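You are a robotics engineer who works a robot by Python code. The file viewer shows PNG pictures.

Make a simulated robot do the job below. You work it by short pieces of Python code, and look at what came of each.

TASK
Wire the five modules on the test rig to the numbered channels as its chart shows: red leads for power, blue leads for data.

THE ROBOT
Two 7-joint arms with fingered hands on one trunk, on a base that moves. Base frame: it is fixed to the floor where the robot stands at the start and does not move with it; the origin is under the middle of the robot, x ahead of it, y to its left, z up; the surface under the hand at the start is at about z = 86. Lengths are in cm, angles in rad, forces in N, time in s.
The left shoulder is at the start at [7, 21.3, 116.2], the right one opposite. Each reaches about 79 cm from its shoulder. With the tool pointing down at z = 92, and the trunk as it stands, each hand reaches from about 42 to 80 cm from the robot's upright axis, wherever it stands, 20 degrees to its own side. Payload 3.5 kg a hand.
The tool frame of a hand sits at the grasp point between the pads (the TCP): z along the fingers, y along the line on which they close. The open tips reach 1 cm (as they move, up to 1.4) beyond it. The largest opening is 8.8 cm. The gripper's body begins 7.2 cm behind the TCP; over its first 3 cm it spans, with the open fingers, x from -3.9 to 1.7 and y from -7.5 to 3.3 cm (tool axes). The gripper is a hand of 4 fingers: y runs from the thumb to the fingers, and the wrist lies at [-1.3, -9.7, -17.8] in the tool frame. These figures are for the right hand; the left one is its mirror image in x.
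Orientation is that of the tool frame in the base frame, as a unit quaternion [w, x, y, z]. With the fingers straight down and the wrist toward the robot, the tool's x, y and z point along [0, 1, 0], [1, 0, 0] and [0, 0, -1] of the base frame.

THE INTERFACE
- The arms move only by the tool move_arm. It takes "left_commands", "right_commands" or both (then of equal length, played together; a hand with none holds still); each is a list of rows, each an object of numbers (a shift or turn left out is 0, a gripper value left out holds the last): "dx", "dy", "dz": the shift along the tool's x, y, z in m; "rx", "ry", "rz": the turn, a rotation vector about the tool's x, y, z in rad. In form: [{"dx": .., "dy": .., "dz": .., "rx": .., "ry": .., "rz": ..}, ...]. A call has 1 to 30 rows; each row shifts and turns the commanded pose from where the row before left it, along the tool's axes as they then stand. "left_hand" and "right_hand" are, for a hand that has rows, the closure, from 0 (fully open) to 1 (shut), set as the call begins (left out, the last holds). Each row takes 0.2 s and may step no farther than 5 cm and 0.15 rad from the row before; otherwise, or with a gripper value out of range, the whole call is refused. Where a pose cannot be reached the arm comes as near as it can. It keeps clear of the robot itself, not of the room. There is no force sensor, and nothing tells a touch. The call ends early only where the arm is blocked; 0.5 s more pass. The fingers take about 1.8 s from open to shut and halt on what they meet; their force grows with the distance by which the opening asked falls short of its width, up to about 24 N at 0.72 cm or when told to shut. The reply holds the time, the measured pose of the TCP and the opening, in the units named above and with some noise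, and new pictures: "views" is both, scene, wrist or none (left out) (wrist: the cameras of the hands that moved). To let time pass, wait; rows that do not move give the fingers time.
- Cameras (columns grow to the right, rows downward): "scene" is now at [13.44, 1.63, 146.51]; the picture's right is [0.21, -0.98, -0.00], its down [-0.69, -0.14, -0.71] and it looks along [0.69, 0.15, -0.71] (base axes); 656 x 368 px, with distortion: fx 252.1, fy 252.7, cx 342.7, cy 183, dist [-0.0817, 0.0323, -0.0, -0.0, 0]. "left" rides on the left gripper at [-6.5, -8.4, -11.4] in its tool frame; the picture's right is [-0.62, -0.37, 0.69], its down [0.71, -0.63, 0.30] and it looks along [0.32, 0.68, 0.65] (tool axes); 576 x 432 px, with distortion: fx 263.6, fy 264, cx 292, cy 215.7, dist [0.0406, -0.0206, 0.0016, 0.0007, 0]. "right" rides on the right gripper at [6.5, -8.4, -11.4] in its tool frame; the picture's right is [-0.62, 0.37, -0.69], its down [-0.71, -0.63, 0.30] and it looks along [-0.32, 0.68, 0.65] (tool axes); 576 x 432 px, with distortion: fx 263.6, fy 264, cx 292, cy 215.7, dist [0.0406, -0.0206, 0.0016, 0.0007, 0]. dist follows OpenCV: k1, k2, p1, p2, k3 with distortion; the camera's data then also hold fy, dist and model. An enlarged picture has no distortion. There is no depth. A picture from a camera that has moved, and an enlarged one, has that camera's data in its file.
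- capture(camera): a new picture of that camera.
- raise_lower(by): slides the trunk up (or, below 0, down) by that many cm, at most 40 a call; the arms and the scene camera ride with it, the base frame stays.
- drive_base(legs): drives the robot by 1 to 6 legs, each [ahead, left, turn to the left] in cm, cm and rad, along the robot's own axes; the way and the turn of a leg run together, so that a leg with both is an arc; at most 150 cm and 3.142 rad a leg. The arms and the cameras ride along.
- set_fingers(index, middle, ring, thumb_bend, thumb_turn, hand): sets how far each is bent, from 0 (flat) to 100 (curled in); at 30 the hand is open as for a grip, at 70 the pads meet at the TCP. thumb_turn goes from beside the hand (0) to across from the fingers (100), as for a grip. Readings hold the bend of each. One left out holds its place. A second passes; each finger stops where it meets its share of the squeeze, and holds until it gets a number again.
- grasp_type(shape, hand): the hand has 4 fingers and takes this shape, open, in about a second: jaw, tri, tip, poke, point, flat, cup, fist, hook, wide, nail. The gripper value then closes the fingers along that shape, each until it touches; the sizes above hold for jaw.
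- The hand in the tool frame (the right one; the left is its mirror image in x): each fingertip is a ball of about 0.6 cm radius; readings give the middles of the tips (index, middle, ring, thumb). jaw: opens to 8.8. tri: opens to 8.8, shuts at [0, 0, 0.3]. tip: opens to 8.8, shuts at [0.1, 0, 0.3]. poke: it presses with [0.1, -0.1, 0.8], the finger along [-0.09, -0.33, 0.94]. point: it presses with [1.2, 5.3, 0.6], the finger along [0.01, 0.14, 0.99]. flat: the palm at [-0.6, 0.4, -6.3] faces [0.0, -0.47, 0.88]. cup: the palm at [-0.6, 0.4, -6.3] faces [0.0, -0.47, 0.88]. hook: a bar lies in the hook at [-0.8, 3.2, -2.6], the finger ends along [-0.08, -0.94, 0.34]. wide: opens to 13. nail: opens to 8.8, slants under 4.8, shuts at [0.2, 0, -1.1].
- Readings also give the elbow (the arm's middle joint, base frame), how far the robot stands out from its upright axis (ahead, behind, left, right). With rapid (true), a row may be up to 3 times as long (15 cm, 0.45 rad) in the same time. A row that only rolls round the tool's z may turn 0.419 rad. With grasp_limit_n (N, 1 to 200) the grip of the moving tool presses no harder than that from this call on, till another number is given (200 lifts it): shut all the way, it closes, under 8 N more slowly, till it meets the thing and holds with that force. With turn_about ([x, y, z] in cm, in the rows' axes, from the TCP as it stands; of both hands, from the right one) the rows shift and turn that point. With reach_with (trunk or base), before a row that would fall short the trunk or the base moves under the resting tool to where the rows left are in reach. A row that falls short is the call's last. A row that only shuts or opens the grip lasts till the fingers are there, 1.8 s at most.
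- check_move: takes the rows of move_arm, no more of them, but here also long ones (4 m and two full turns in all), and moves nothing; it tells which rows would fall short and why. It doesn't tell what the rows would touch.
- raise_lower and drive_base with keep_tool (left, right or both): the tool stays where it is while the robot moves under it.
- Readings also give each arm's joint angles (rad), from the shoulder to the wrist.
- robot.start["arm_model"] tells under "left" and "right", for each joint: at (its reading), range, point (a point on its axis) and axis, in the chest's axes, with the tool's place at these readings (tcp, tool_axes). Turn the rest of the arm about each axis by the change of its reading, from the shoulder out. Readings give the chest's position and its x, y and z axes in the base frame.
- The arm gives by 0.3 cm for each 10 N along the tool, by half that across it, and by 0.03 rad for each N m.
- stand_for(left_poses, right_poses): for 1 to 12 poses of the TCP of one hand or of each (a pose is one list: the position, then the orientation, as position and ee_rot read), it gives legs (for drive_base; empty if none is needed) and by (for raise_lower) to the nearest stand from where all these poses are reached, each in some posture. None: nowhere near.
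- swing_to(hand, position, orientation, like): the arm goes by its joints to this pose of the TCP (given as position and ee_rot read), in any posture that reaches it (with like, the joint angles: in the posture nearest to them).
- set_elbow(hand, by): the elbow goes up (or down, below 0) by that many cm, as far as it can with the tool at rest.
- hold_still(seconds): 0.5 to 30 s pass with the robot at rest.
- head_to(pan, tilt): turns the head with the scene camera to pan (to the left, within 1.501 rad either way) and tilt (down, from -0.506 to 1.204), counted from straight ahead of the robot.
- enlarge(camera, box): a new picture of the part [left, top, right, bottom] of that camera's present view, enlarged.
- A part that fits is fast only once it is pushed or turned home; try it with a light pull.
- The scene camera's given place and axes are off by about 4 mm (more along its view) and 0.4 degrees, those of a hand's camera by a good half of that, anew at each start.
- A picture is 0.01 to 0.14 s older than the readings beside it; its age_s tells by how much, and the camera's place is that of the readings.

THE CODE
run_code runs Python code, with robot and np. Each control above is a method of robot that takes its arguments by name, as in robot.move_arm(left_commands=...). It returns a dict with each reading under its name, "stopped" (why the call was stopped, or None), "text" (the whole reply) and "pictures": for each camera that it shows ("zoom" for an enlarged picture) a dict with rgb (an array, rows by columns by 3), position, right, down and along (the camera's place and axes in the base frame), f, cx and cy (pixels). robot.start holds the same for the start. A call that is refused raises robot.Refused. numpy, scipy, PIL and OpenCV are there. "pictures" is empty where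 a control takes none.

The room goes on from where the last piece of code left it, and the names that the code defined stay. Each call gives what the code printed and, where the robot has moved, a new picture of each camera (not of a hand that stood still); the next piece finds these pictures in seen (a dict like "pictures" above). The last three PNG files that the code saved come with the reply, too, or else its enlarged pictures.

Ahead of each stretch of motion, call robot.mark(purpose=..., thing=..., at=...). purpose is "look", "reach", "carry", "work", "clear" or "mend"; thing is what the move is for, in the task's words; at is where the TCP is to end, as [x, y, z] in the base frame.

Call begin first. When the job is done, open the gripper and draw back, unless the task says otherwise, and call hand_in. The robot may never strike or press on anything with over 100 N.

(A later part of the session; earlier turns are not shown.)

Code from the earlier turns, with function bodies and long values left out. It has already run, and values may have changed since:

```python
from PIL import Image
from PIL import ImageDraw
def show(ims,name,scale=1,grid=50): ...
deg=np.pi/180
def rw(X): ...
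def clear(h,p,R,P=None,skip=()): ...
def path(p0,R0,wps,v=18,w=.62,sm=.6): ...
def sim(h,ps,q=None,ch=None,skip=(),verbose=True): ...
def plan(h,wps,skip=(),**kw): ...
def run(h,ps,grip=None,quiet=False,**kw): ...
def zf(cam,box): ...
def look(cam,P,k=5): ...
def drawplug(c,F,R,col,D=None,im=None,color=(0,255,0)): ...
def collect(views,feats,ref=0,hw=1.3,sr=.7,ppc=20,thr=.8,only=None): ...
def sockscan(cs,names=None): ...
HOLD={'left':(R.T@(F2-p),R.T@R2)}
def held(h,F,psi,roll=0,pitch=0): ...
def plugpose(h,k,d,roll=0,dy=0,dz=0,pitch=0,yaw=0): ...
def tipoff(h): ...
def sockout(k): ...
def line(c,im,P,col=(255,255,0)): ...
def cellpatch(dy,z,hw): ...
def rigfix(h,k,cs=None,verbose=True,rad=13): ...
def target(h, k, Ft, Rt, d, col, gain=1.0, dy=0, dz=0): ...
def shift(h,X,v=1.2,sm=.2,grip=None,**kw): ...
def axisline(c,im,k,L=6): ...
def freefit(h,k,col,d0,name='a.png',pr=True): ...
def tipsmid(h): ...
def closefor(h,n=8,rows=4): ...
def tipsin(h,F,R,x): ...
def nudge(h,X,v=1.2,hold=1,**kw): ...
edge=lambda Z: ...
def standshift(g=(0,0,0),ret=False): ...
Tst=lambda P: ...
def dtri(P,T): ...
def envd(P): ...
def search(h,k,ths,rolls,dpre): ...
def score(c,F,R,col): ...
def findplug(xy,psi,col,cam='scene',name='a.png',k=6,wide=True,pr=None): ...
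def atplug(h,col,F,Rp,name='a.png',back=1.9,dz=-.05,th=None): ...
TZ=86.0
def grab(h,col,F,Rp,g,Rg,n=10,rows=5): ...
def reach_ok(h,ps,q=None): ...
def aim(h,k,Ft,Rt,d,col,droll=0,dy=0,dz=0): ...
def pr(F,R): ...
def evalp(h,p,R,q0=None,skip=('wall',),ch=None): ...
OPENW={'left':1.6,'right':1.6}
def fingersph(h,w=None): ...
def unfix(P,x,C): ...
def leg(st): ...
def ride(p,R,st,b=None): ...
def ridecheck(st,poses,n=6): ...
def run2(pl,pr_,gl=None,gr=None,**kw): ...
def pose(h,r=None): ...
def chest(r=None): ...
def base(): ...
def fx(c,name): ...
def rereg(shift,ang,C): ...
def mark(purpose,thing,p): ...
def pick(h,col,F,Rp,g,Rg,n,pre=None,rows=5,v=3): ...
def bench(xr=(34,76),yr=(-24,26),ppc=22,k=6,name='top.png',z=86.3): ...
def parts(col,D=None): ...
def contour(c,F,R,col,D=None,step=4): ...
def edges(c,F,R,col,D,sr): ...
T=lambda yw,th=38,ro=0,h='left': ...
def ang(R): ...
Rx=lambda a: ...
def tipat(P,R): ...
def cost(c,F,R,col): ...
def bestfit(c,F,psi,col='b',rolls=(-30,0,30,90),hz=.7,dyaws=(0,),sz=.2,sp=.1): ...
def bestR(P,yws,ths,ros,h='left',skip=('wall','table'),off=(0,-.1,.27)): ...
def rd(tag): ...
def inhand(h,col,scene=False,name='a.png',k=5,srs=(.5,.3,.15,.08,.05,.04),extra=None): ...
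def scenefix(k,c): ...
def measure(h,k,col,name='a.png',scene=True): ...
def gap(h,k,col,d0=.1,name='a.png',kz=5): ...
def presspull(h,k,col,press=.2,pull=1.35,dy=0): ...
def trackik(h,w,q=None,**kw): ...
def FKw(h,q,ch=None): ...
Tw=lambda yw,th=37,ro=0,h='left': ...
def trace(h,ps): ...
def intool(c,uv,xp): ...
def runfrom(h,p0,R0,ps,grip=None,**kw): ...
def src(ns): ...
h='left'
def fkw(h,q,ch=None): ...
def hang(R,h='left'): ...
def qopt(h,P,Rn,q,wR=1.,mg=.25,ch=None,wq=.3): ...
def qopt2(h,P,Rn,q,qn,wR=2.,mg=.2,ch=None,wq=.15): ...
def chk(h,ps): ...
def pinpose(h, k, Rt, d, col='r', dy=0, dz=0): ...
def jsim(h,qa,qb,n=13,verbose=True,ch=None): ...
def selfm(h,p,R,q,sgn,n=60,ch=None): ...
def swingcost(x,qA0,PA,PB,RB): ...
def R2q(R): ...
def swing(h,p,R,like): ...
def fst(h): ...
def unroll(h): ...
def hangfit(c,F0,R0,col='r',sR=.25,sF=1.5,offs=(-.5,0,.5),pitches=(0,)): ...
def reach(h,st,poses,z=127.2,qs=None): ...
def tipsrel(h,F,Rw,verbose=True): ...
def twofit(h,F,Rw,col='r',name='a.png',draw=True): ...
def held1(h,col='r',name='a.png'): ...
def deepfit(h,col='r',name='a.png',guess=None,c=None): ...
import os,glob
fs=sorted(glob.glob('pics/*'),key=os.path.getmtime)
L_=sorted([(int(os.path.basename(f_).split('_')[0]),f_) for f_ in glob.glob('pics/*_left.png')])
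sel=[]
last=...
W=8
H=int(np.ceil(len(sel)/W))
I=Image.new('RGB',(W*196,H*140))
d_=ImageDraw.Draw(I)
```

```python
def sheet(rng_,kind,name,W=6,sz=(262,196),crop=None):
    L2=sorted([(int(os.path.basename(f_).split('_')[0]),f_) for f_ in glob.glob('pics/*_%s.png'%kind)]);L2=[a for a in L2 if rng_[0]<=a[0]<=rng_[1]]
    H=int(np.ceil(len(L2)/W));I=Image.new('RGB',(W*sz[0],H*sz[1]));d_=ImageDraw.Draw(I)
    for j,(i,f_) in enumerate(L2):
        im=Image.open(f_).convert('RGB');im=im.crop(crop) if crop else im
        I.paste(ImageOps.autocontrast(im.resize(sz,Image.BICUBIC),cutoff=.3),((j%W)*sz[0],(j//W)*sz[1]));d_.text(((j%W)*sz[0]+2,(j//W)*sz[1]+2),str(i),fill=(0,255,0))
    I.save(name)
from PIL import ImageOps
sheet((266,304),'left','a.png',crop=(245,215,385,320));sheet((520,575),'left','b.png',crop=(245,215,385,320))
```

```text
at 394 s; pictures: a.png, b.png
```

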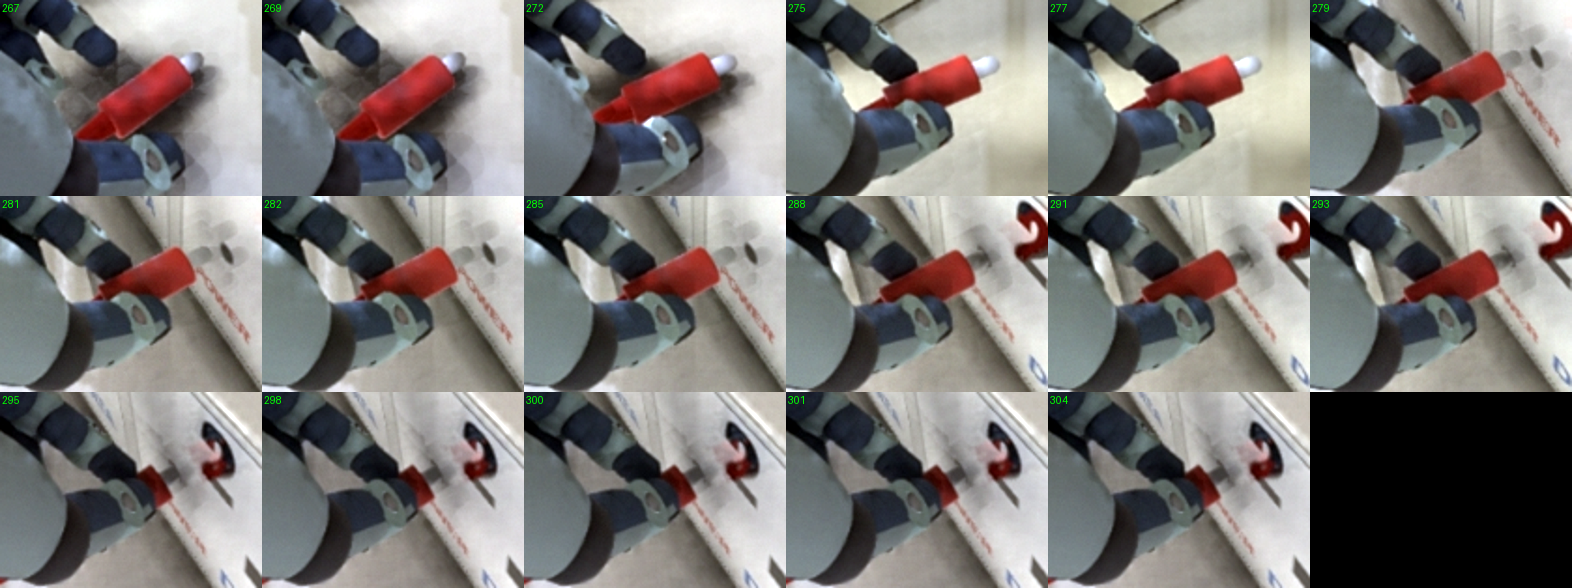

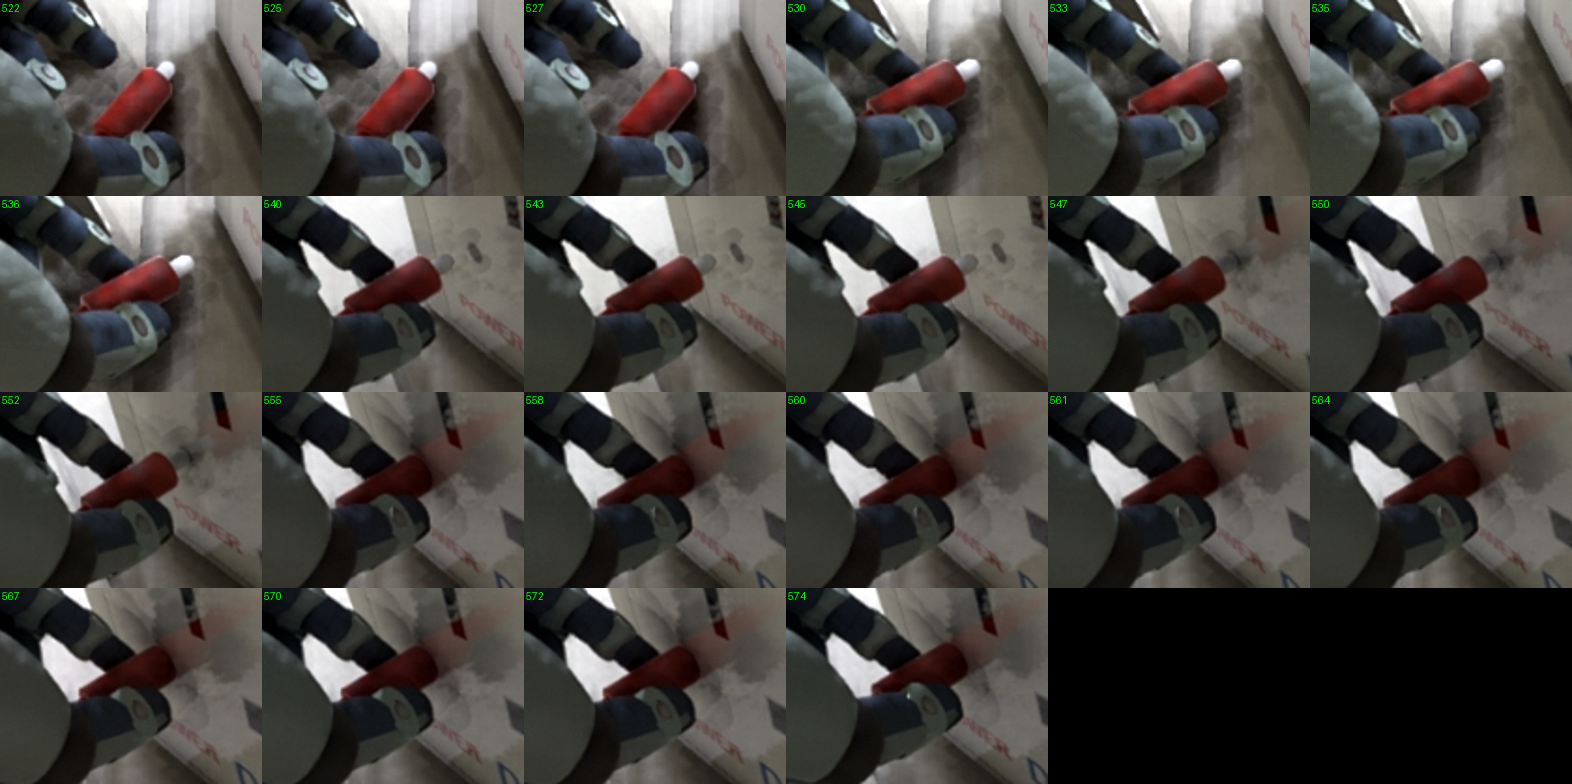

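```python
import json
print(open('pics/277_left.json').read()[:900])
ids=[275,285,530,543,247,480,903,975]
al=sorted([int(os.path.basename(f_).split('_')[0]) for f_ in glob.glob('pics/*_left.png')]);print([i for i in al if i>1000])
I=Image.new('RGB',(4*392,3*294));d_=ImageDraw.Draw(I)
for j,i in enumerate(ids+[1019,1107,1150,1172]):
    if not os.path.exists('pics/%03d_left.png'%i): continue
    im=Image.open('pics/%03d_left.png'%i).convert('RGB').crop((260,220,372,304)).resize((392,294),Image.LANCZOS);I.paste(ImageOps.autocontrast(im,cutoff=.3),((j%4)*392,(j//4)*294));d_.text(((j%4)*392+2,(j//4)*294+2),str(i),fill=(0,255,0))
I.save('a.png')
```

```text
{"position": [49.19, 8.68, 102.94], "right": [0.8084, -0.5655, -0.1632], "down": [-0.5069, -0.5277, -0.6816], "along": [0.2994, 0.6337, -0.7132], "f": 263.6, "cx": 292.0, "cy": 215.7, "fy": 264.0, "dist": [0.0406, -0.0206, 0.0016, 0.0007, 0], "model": "radial", "age_s": 0.115}
[1004, 1008, 1010, 1019, 1021, 1023, 1026, 1030, 1045, 1048, 1049, 1053, 1054, 1059, 1061, 1063, 1065, 1067, 1069, 1071, 1073, 1075, 1078, 1082, 1094, 1096, 1098, 1100, 1102, 1104, 1107, 1109, 1113, 1115, 1124, 1129, 1131, 1133, 1136, 1138, 1140, 1142, 1144, 1150, 1154, 1156, 1160, 1163, 1168, 1172, 1174, 1176, 1178, 1179, 1182, 1184]
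at 394 s; pictures: a.png
```

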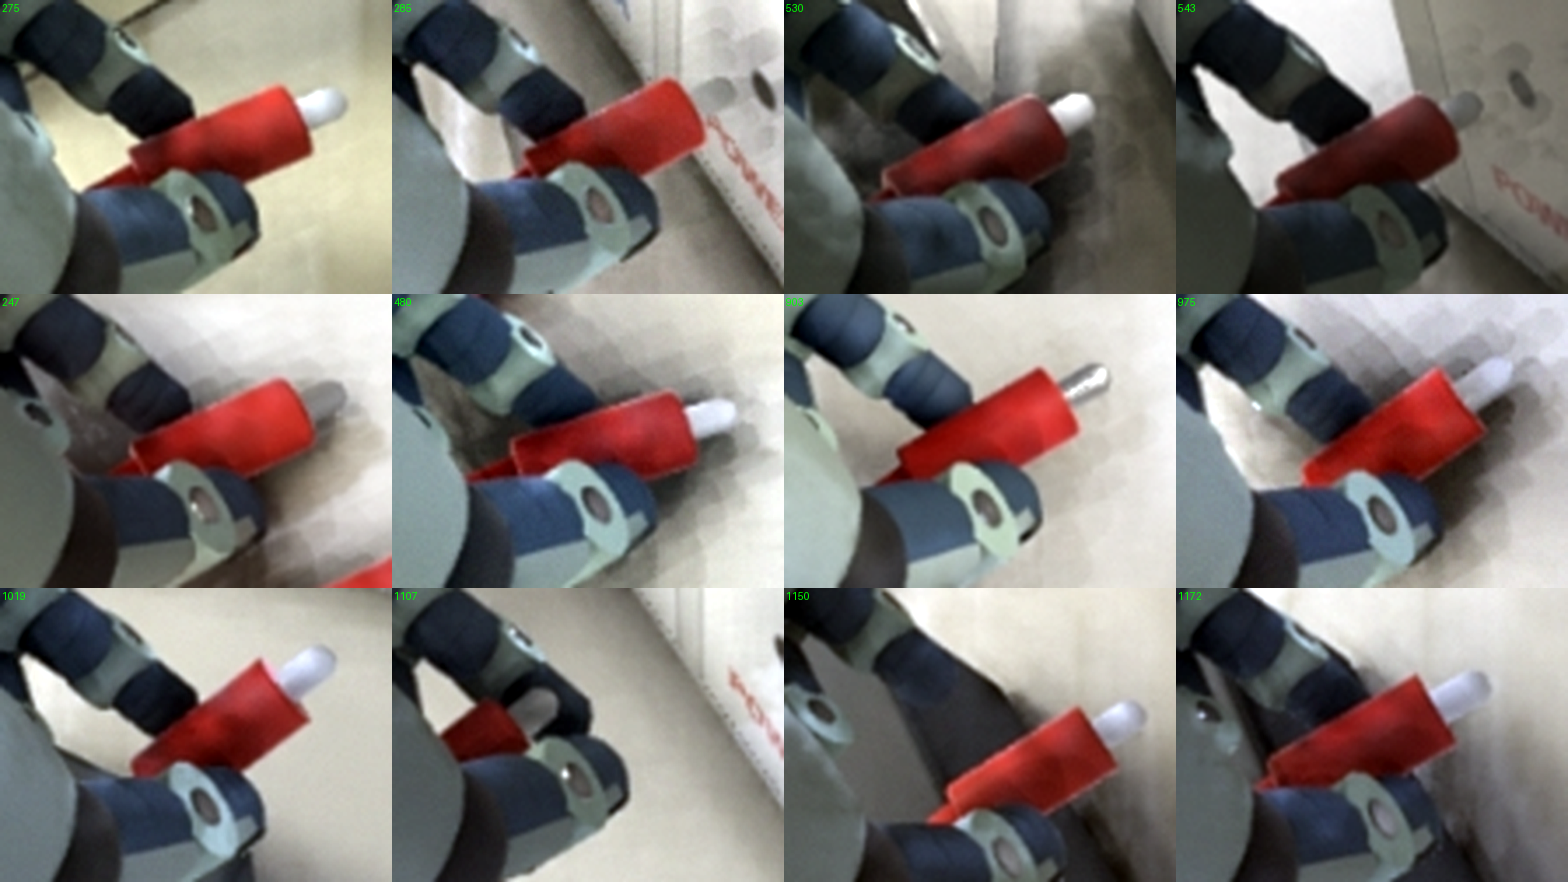

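```python
cS=look('scene',[rw([-23,-1,6])],6);show([cS],'b.png',scale=1.8,grid=0)
cF=zf('left',[215,290,385,418]);show([cF],'a.png',scale=1.8,grid=0)
```

```text
at 394 s; pictures: b.png, a.png
```

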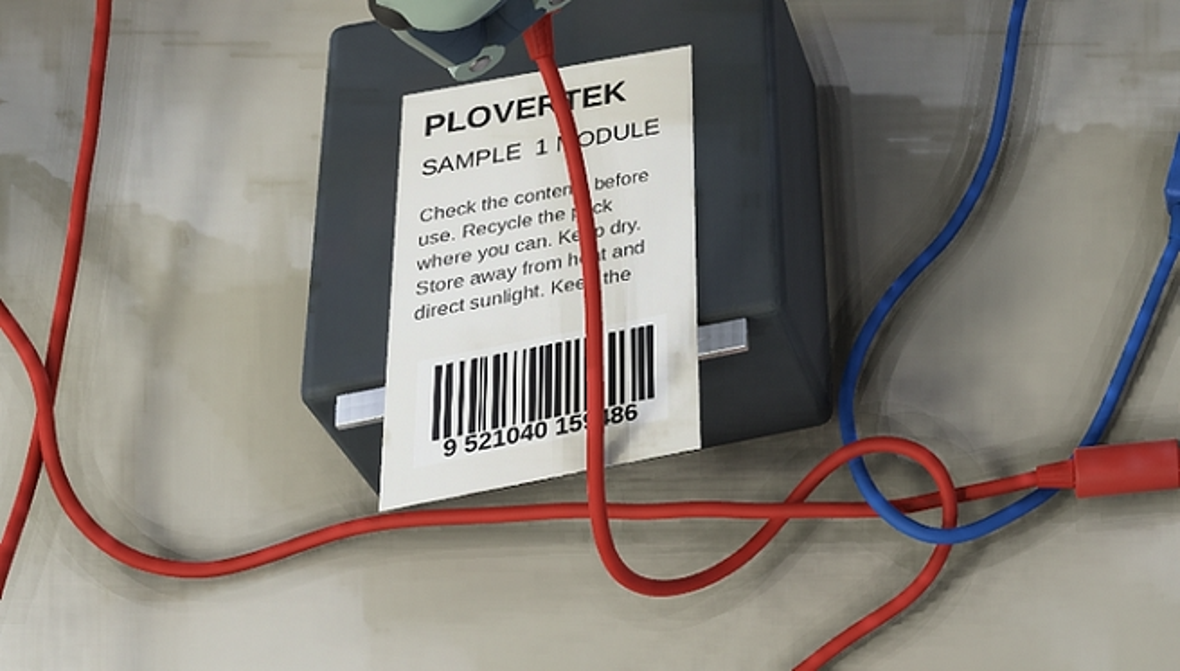

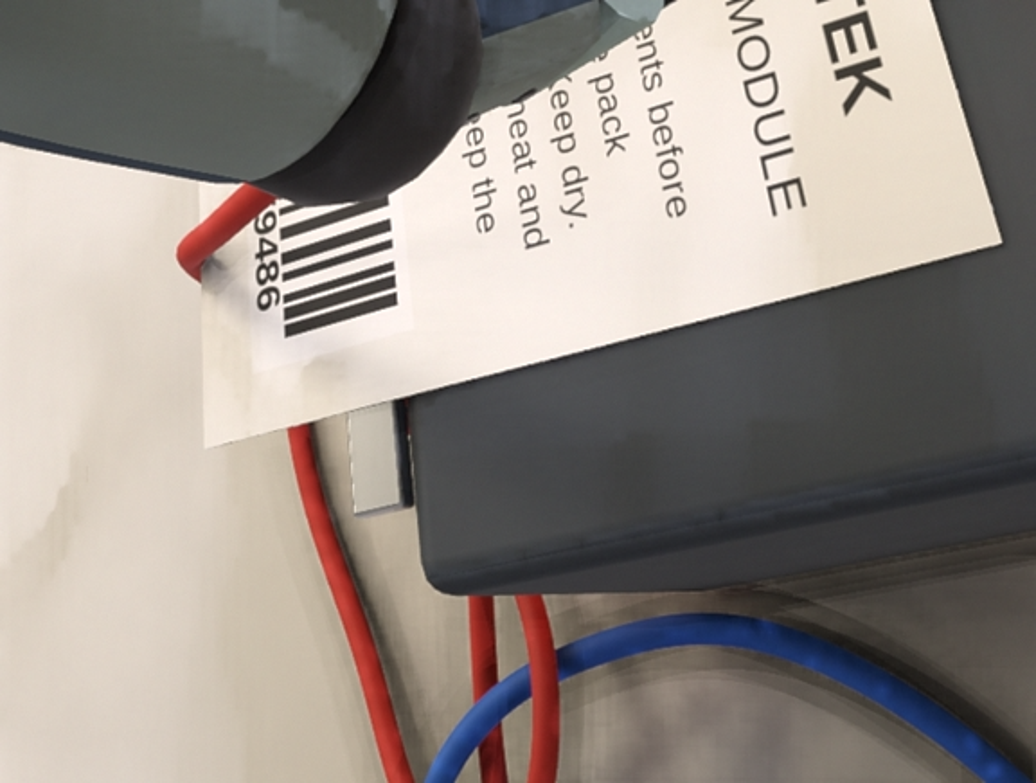

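```python
OPENW['left']=1.0;Rl=Tw(66,6);pl_=np.array([48.3,17.2,TZ+1.5])
W_=[(rw([-22.5,5,14]),T(42,8)),(rw([-26,12,8]),T(57,6)),(pl_+[0,0,2],Rl),(pl_,Rl,5)]
ps=plan(h,W_,v=11,w=.6);run(h,ps);fst(h)
```

```text
sim rows 16 err 0.00 margin 0.33 q [ 1.92  0.75  0.1   1.8   0.87 -0.45  2.33] elbow [ 51.  13. 132.] {'rig': (9.2, 36, 0), 'board': (5.4, 36, 12), 'table': (1.6, 43, 15), 'wall': (42.2, 49, 0), 'box': (2.7, 21, 14)}
check: every row is in reach
left fingertips at the last pose, as now bent (base frame): [[48.2, 17.8, 87.2], [48.1, 16.3, 91.8], [47.7, 14.9, 92.3], [49.1, 17.2, 87.2]]
t 397.4 left [48.41 17.47 87.37] err [ 0.11  0.27 -0.13] [ 0.2 -0.2  0.1] open 0.0 q [ 1.92  0.83  0.19  1.79  0.98 -0.4   2.29] chest z 127.15
 open 0.0 tips [[-0.24, 0.16, 0.38], [0.02, -0.51, 0.16]] dist 0.75 bend [71.0, 100.0, 100.0, 69.0, 100.0] t 397.4
at 397 s; pictures: scene, left
```

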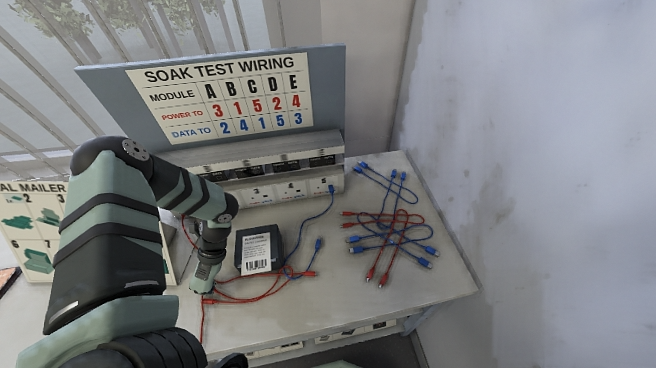

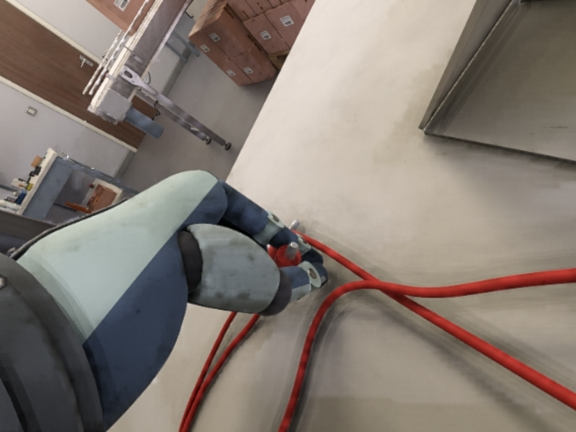

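```python
cs=bench((38,70),(-20,26),ppc=26,k=6)
```

```text
at 397 s; pictures: top.png
```

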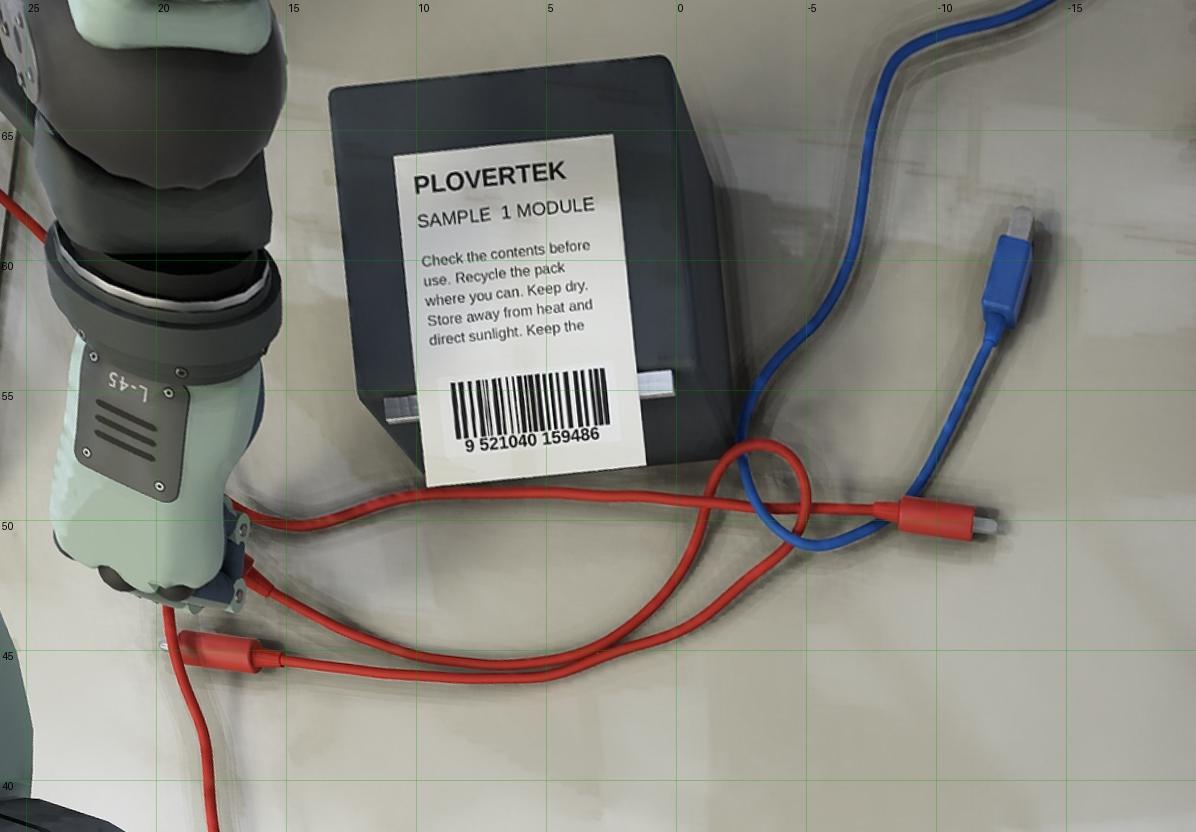

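```python
F_b,R_b,psi=findplug((60.9,-13),-10*deg,'b');print(F_b,ang(R_b))
Fb_,Rb_=bestfit(look('scene',[F_b],6),F_b,psi,rolls=(0,30,-30,90))
Rg=Tw(psi/deg,14);G=F_b-R_b[:,0]*1.5;g=G-Rg@np.array([0,-.06,.25]);OPENW['left']=3.0
p,R=pose(h)
mark('clear','red plug laid in front of the box',p+[0,0,6])
W_=[(p+[-.5,0,5],R,10),(np.array([47,5,98.]),Tw(35,10)),(np.array([55,-9.5,95.]),Tw(0,14)),(g+[0,0,2.6],Rg,10)]
ps=plan(h,W_,v=18);trace(h,ps)
```

```text
fit b F [ 60.421 -13.016  86.608] yaw -13.0 pitch 0.4 roll 2.9 n [45] {}
 score [0.81 0.07]
[ 60.421 -13.016  86.608] yaw -18.9 pitch 0.4 roll 2.9
 bestfit [29, 28, 32, 44] [-17.36 -17.26   0.65] yaw -22.3 pitch 1.1 roll 83.9
sim rows 19 err 0.00 margin 0.24 q [ 1.81 -0.15  0.43  1.63  1.09 -0.18  1.89] elbow [ 47. -13. 131.] {'rig': (13.1, 36, 0), 'board': (5.1, 36, 1), 'table': (1.6, 43, 0), 'wall': (30.9, 49, 18), 'box': (2.3, 43, 5)}
check: every row is in reach
left fingertips at the last pose, as now bent (base frame): [[59.3, -12.5, 89.2], [57.0, -12.4, 94.0], [55.5, -12.4, 94.2], [58.8, -13.1, 89.2]]
0.49/4 0.47/4 0.45/4 0.43/4 0.42/4 0.41/3 0.34/3 0.29/3 0.29/3 0.34/3 0.41/4 0.40/4 0.35/1 0.30/1 0.27/1 0.25/1 0.24/1 0.24/1 0.25/1
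at 397 s; pictures: scene, a.png
```

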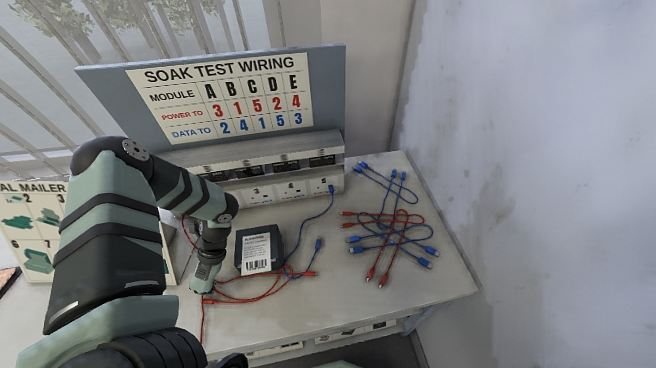

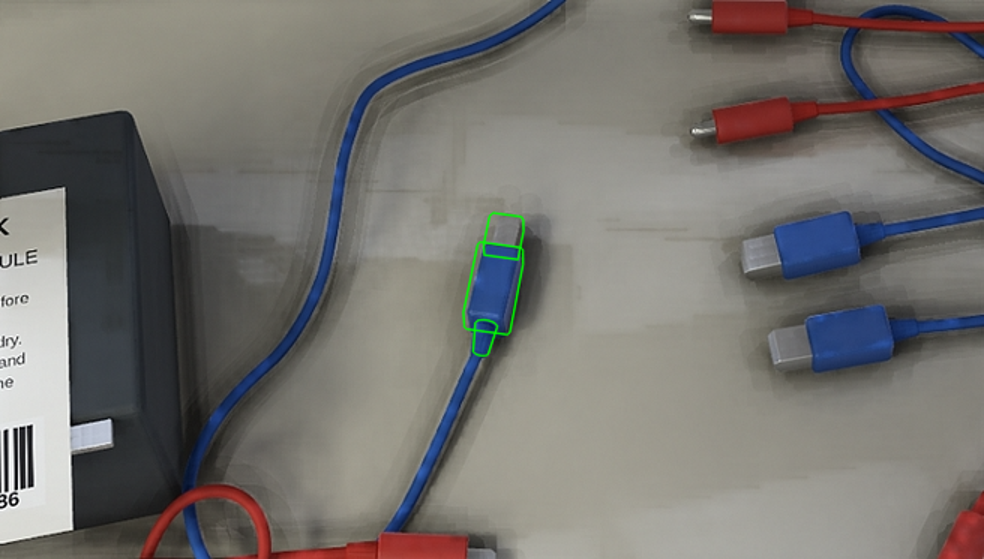

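```python
p,R=pose(h);run(h,[(p,R)]*3+ps[:4],grip=.62,quiet=True)
mark('mend','lift the blue lead off the tangle',g)
run(h,ps[4:])
cC=look('left',[F_b-R_b[:,0]*1.3],4);F_b,R_b=bestfit(cC,Fb_,np.arctan2(Rb_[1,0],Rb_[0,0]),rolls=(0,45,90,-45),hz=.75)
tipsrel(h,F_b,R_b@Rx(-90*deg) if abs(R_b[2,1])>.7 else R_b);show([drawplug(cC,F_b,R_b,'b')],'a.png',scale=1.3,grid=0)
```

```text
t 403.9 left [ 58.94 -12.67  89.31] err [ 0.03 -0.07 -0.13] [-0.5  0.1  0.1] open 3.12 q [ 1.81 -0.15  0.44  1.64  1.1  -0.17  1.9 ] chest z 127.13
 bestfit [78, 84, 86, 79] [-17.42 -17.3    0.75] yaw -23.5 pitch 2.2 roll 88.1
 tips vs plug [[-1.38, 2.38, 2.12], [-1.05, -2.22, 2.23]] mid [-1.21  0.08  2.18]
at 404 s; pictures: scene, left, a.png
```

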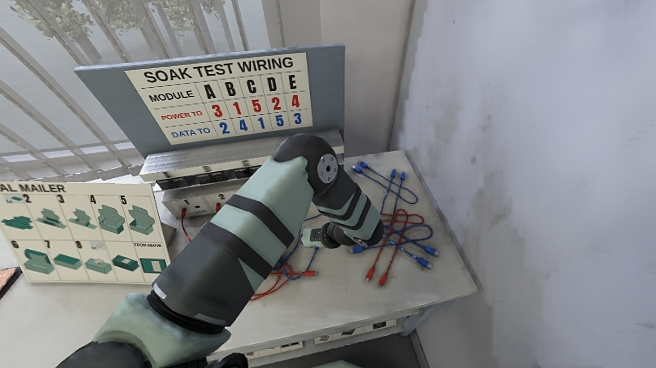

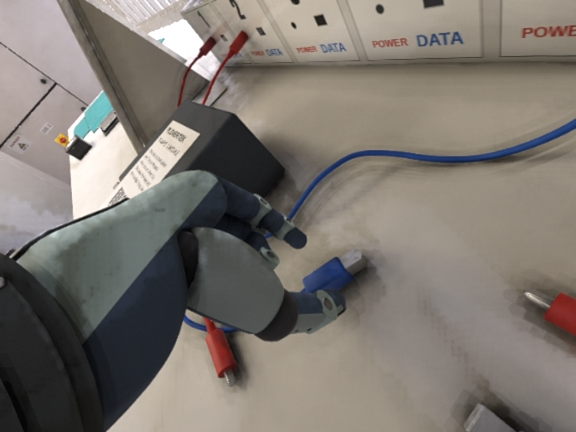

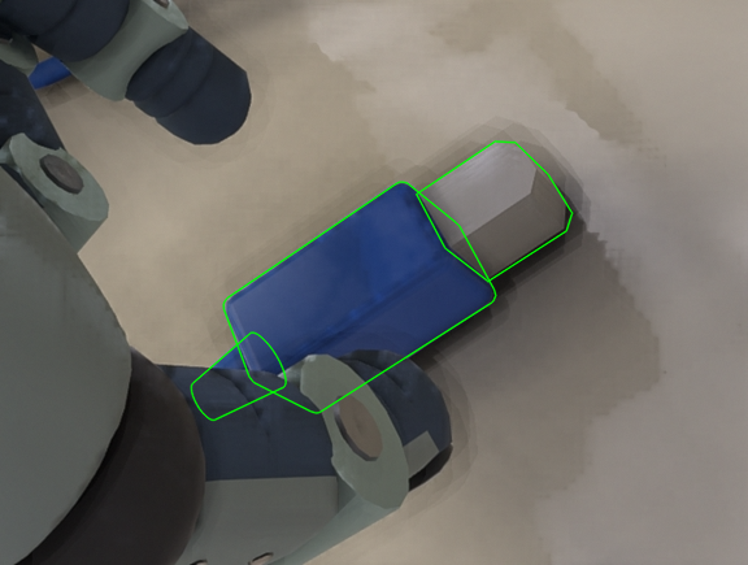

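```python
psi=np.arctan2(R_b[1,0],R_b[0,0]);Rg=Tw(psi/deg,14);G=F_b-R_b[:,0]*1.5;G[2]=TZ+.78;g=G-Rg@np.array([0,-.08,.25])
p,R=pose(h);run(h,path(p,R,[(g+[0,0,.9],Rg),(g,Rg)],v=4,sm=.2),grip=.72)
closefor(h,8,4);fst(h)
p,R=pose(h);HOLD[h]=(R.T@(F_b-p),R.T@R_b);_=held1(h,'b');OPENW['left']=1.3
W_=[(np.array([57.5,-14.5,88.5]),Tw(-24,14),7),(np.array([53,-18,90]),Tw(-36,12)),(np.array([47,-17,93]),Tw(-30,8)),(np.array([45,-9,98.5]),Tw(0,6))]
ps=plan(h,W_,v=11);trace(h,ps)
```

```text
t 405.0 left [ 58.63 -12.64  86.99] err [-0.11 -0.01 -0.03] [0.3 0.1 0.2] open 2.56 q [ 1.76 -0.16  0.4   1.64  1.05 -0.08  1.88] chest z 127.14
t 406.3 open 0.81 [-0.08  0.87  0.31 -0.02 -1.23  0.29]
 open 0.81 tips [[-0.08, 0.87, 0.31], [-0.02, -1.23, 0.29]] dist 2.10 bend [67.0, 94.0, 96.0, 65.0, 100.0] t 406.3
 score [0.62 0.14]
 in tool [-1.54 -0.29  0.39] was [-1.59 -0.05  0.54] tilt 8.6 yaw -3.4 roll 2.5 open 0.81 tipdist 2.10 score [0.64 0.  ] edges 96
  [[-1.52, -0.09, -1.07], [-1.46, -0.17, 1.02]]
sim rows 16 err 0.00 margin 0.14 q [ 2.11 -0.03  0.74  2.21  1.13 -0.44  2.33] elbow [ 46. -10. 140.] {'rig': (17.1, 36, 0), 'board': (34.0, 41, 15), 'table': (1.1, 43, 0), 'wall': (28.9, 36, 6), 'box': (6.8, 46, 0)}
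check: every row is in reach
left fingertips at the last pose, as now bent (base frame): [[45.2, -8.1, 98.0], [43.8, -9.3, 102.8], [42.4, -9.6, 103.2], [45.0, -10.2, 98.1]]
0.25/1 0.25/1 0.24/1 0.22/1 0.20/1 0.17/1 0.16/1 0.15/1 0.14/1 0.16/1 0.19/1 0.24/1 0.28/4 0.30/4 0.31/3 0.31/3
at 407 s; pictures: scene, left, a.png
```

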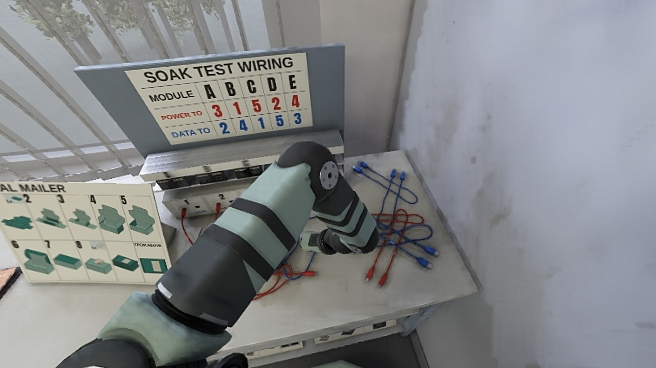

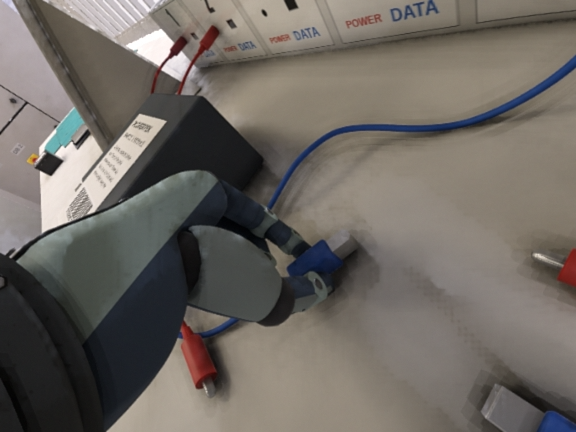

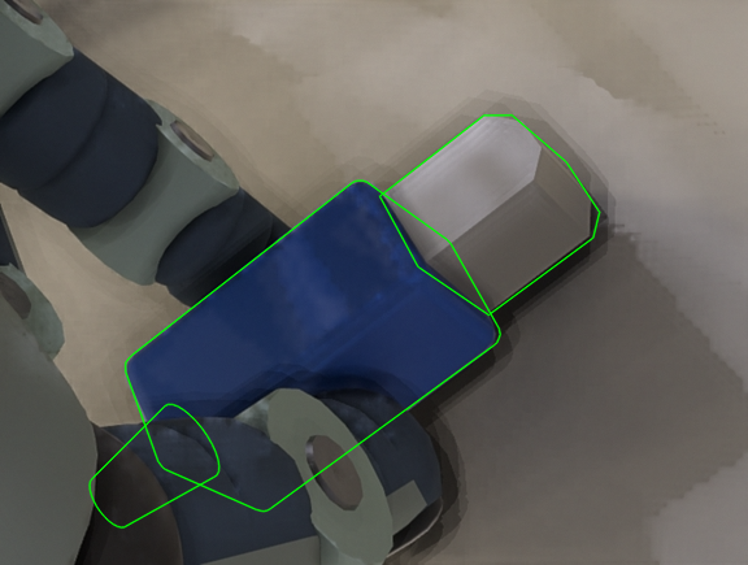

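```python
run(h,ps);fst(h);_=held1(h,'b');cs=bench((38,70),(-22,22),ppc=24,k=6)
```

```text
t 410.4 left [45.   -8.98 98.43] err [ 0.    0.02 -0.07] [-0.1 -0.1 -0.2] open 0.77 q [ 2.07  0.    0.78  2.21  1.2  -0.42  2.34] chest z 127.47
 open 0.77 tips [[-0.23, 0.91, 0.45], [-0.02, -1.2, 0.15]] dist 2.14 bend [65.0, 99.0, 100.0, 65.0, 100.0] t 410.4
 score [0.56 0.13]
 in tool [-1.39 -0.18  0.25] was [-1.54 -0.29  0.39] tilt -4.6 yaw -3.5 roll 7.8 open 0.77 tipdist 2.14 score [0.6  0.07] edges 77
  [[-1.23, 0.03, -1.02], [-1.29, 0.06, 1.12]]
at 410 s; pictures: scene, left, a.png, top.png
```

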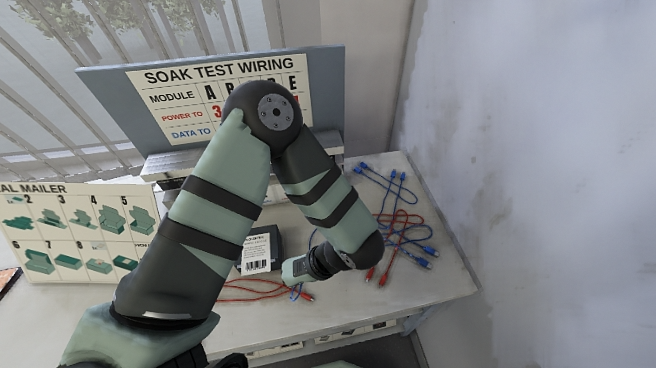

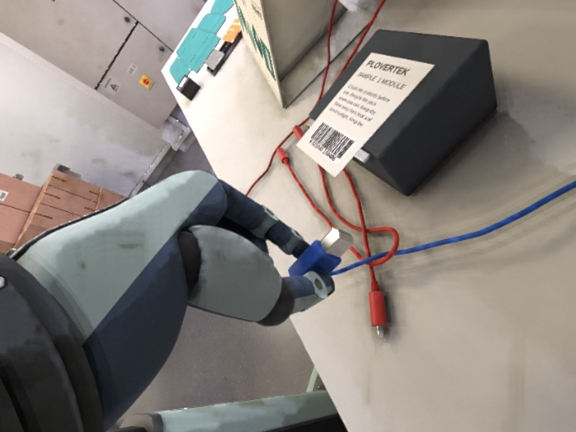

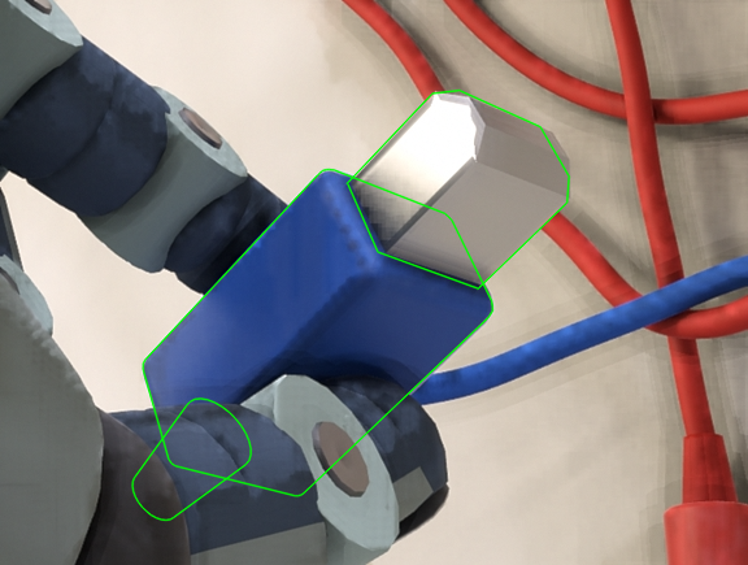

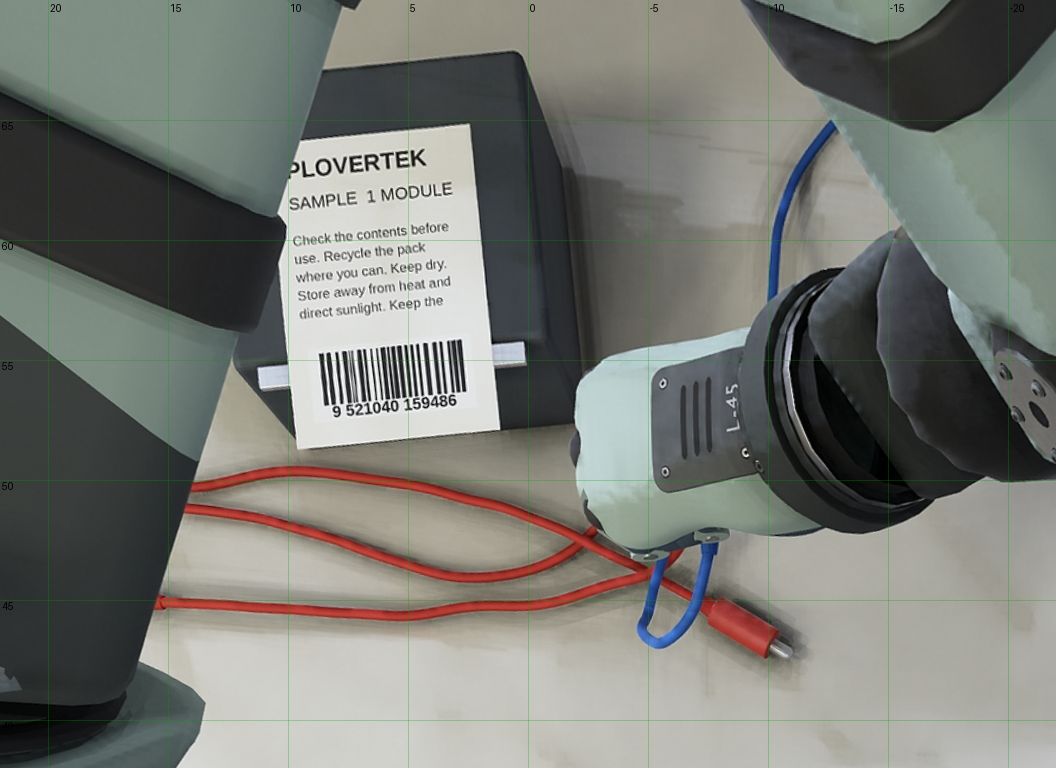

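```python
W_=[(np.array([46.5,-1,99]),Tw(30,6)),(np.array([46.6,7.5,95]),Tw(55,4)),(np.array([48,12.5,90]),Tw(66,2))]
ps=plan(h,W_,v=12);trace(h,ps)
```

```text
sim rows 15 err 0.00 margin 0.30 q [ 1.99  0.74  0.18  1.87  0.91 -0.52  2.37] elbow [ 51.  12. 134.] {'rig': (13.5, 36, 13), 'board': (9.1, 36, 14), 'table': (4.1, 43, 14), 'wall': (34.9, 49, 0), 'box': (0.2, 43, 10)}
check: every row is in reach
left fingertips at the last pose, as now bent (base frame): [[47.4, 12.9, 89.5], [47.9, 11.6, 94.5], [47.5, 10.2, 95.1], [49.2, 12.0, 89.7]]
0.30/4 0.31/3 0.31/3 0.30/3 0.31/3 0.31/3 0.32/3 0.34/3 0.37/3 0.41/3 0.47/3 0.53/4 0.55/4 0.56/4 0.55/4
at 410 s; pictures: scene
```

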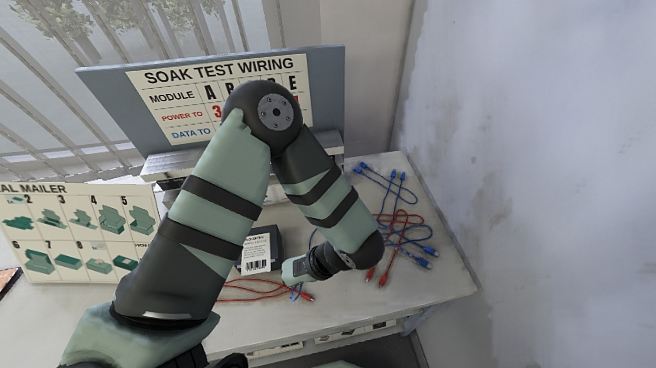

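```python
W_=[(np.array([46.5,-1,99.5]),Tw(30,6)),(np.array([46.6,8.5,97]),Tw(55,4)),(np.array([47.6,13,93]),Tw(66,2)),(np.array([48.2,13.5,90]),Tw(68,2),8)]
mark('mend','lay the blue plug inside the red hairpin',[48.2,13.5,87])
p,R=pose(h);ps=path(p,R,W_,v=12);sim(h,ps);run(h,ps);fst(h);_=held1(h,'b');cs=bench((38,70),(-22,22),ppc=24,k=6)
```

```text
sim rows 16 err 0.00 margin 0.30 q [ 2.    0.76  0.16  1.85  0.91 -0.54  2.36] elbow [ 51.  13. 134.] {'rig': (13.2, 36, 15), 'board': (7.8, 36, 14), 'table': (4.1, 43, 15), 'wall': (34.9, 49, 0), 'box': (1.7, 35, 14)}
t 414.8 left [48.45 13.47 89.8 ] err [ 0.25 -0.03 -0.2 ] [ 0.3 -0.   0.2] open 0.74 q [ 1.98  0.83  0.26  1.84  1.02 -0.49  2.33] chest z 127.36
 open 0.74 tips [[-0.23, 0.91, 0.45], [-0.08, -1.21, 0.28]] dist 2.13 bend [66.0, 98.0, 100.0, 65.0, 100.0] t 414.8
 score [0.55 0.3 ]
 in tool [-1.57 -0.02  0.2 ] was [-1.39 -0.18  0.25] tilt -2.6 yaw 0.2 roll 6.1 open 0.74 tipdist 2.13 score [0.59 0.  ] edges 75
  [[-1.34, -0.09, -0.95], [-1.49, -0.14, 1.18]]
at 415 s; pictures: scene, left, a.png, top.png
```

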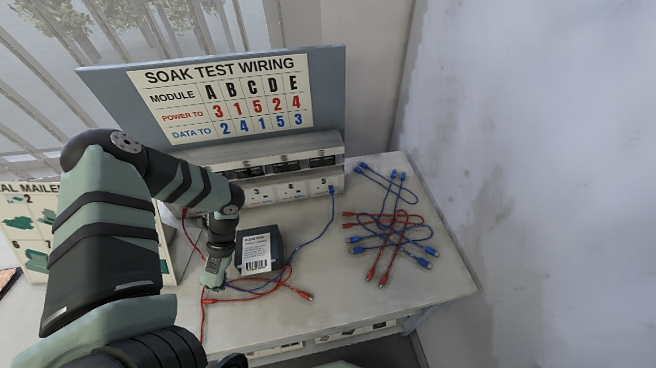

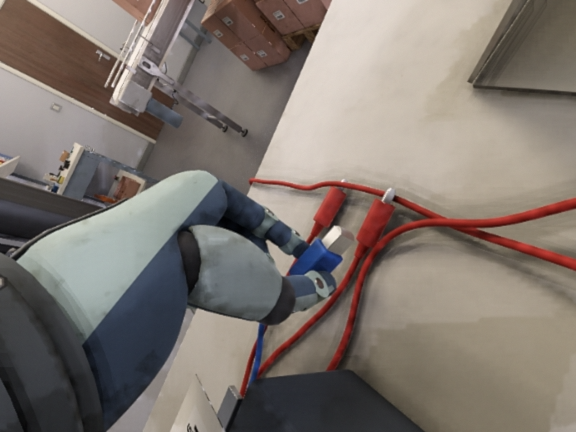

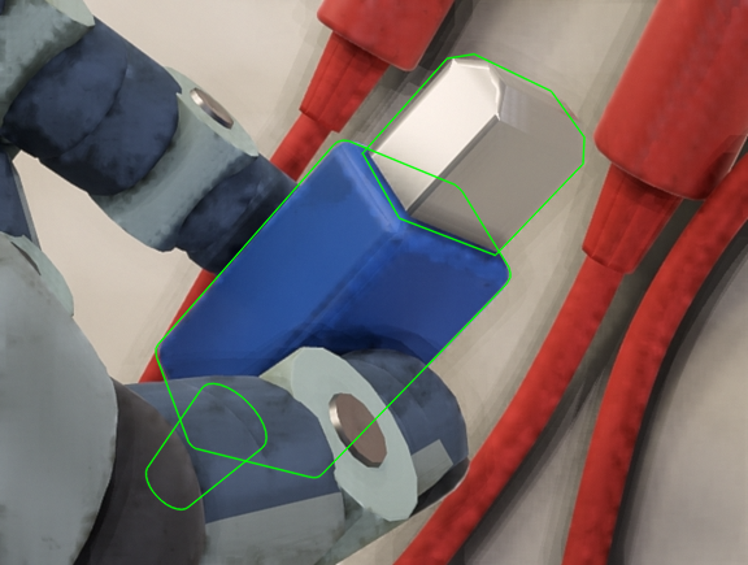

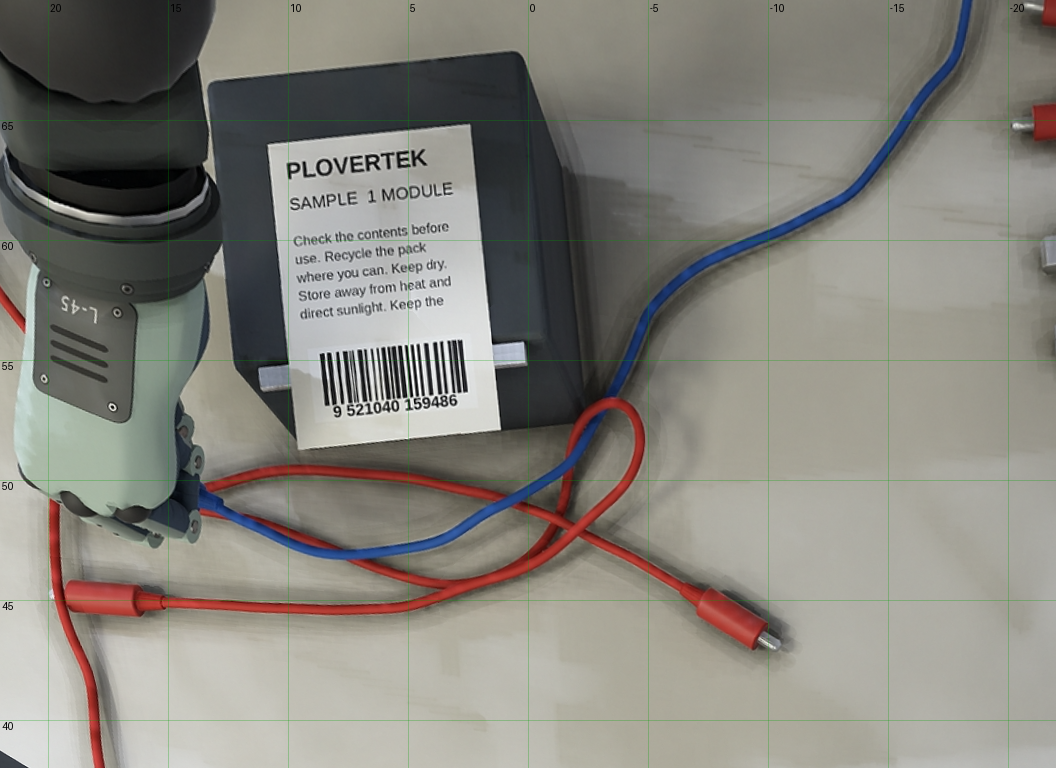

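```python
p,R=pose(h);pd=np.array([48.2,13.3,87.35]);print(clear(h,pd,R))
run(h,path(p,R,[(pd,R)],v=6,sm=.2),quiet=True)
F_a,R_a,psi=findplug((45.2,19),90*deg,'r');print(F_a,psi/deg)
Rg=Tw(psi/deg,12);G=F_a-R_a[:,0]*1.7;OPENW['left']=2.6
ps=plan(h,[(pd+[0,0,3.5],R,9),(G+[0,0,6],Rg)],v=12);trace(h,ps)
```

```text
{'rig': (13.3, 36), 'board': (8.2, 36), 'table': (1.5, 43), 'wall': (62.1, 0), 'box': (1.0, 30)}
fit r F [45.136 18.825 86.641] yaw 85.8 pitch -0.3 roll -0.0 n [48] {}
 score [0.93 0.19]
[45.136 18.825 86.641] 85.80725326804337
sim rows 8 err 0.00 margin 0.38 q [ 2.15  0.94  0.13  1.95  1.07 -0.5   2.62] elbow [ 48.  18. 135.] {'rig': (13.4, 36, 1), 'board': (5.1, 36, 6), 'table': (1.8, 43, 0), 'wall': (58.6, 49, 1), 'box': (1.3, 30, 0)}
check: every row is in reach
left fingertips at the last pose, as now bent (base frame): [[44.2, 17.3, 92.2], [45.3, 15.5, 96.9], [45.2, 13.9, 97.3], [46.3, 17.1, 92.2]]
0.50/4 0.48/4 0.46/4 0.43/4 0.41/4 0.39/4 0.39/4 0.38/6
at 417 s; pictures: scene, left, a.png
```

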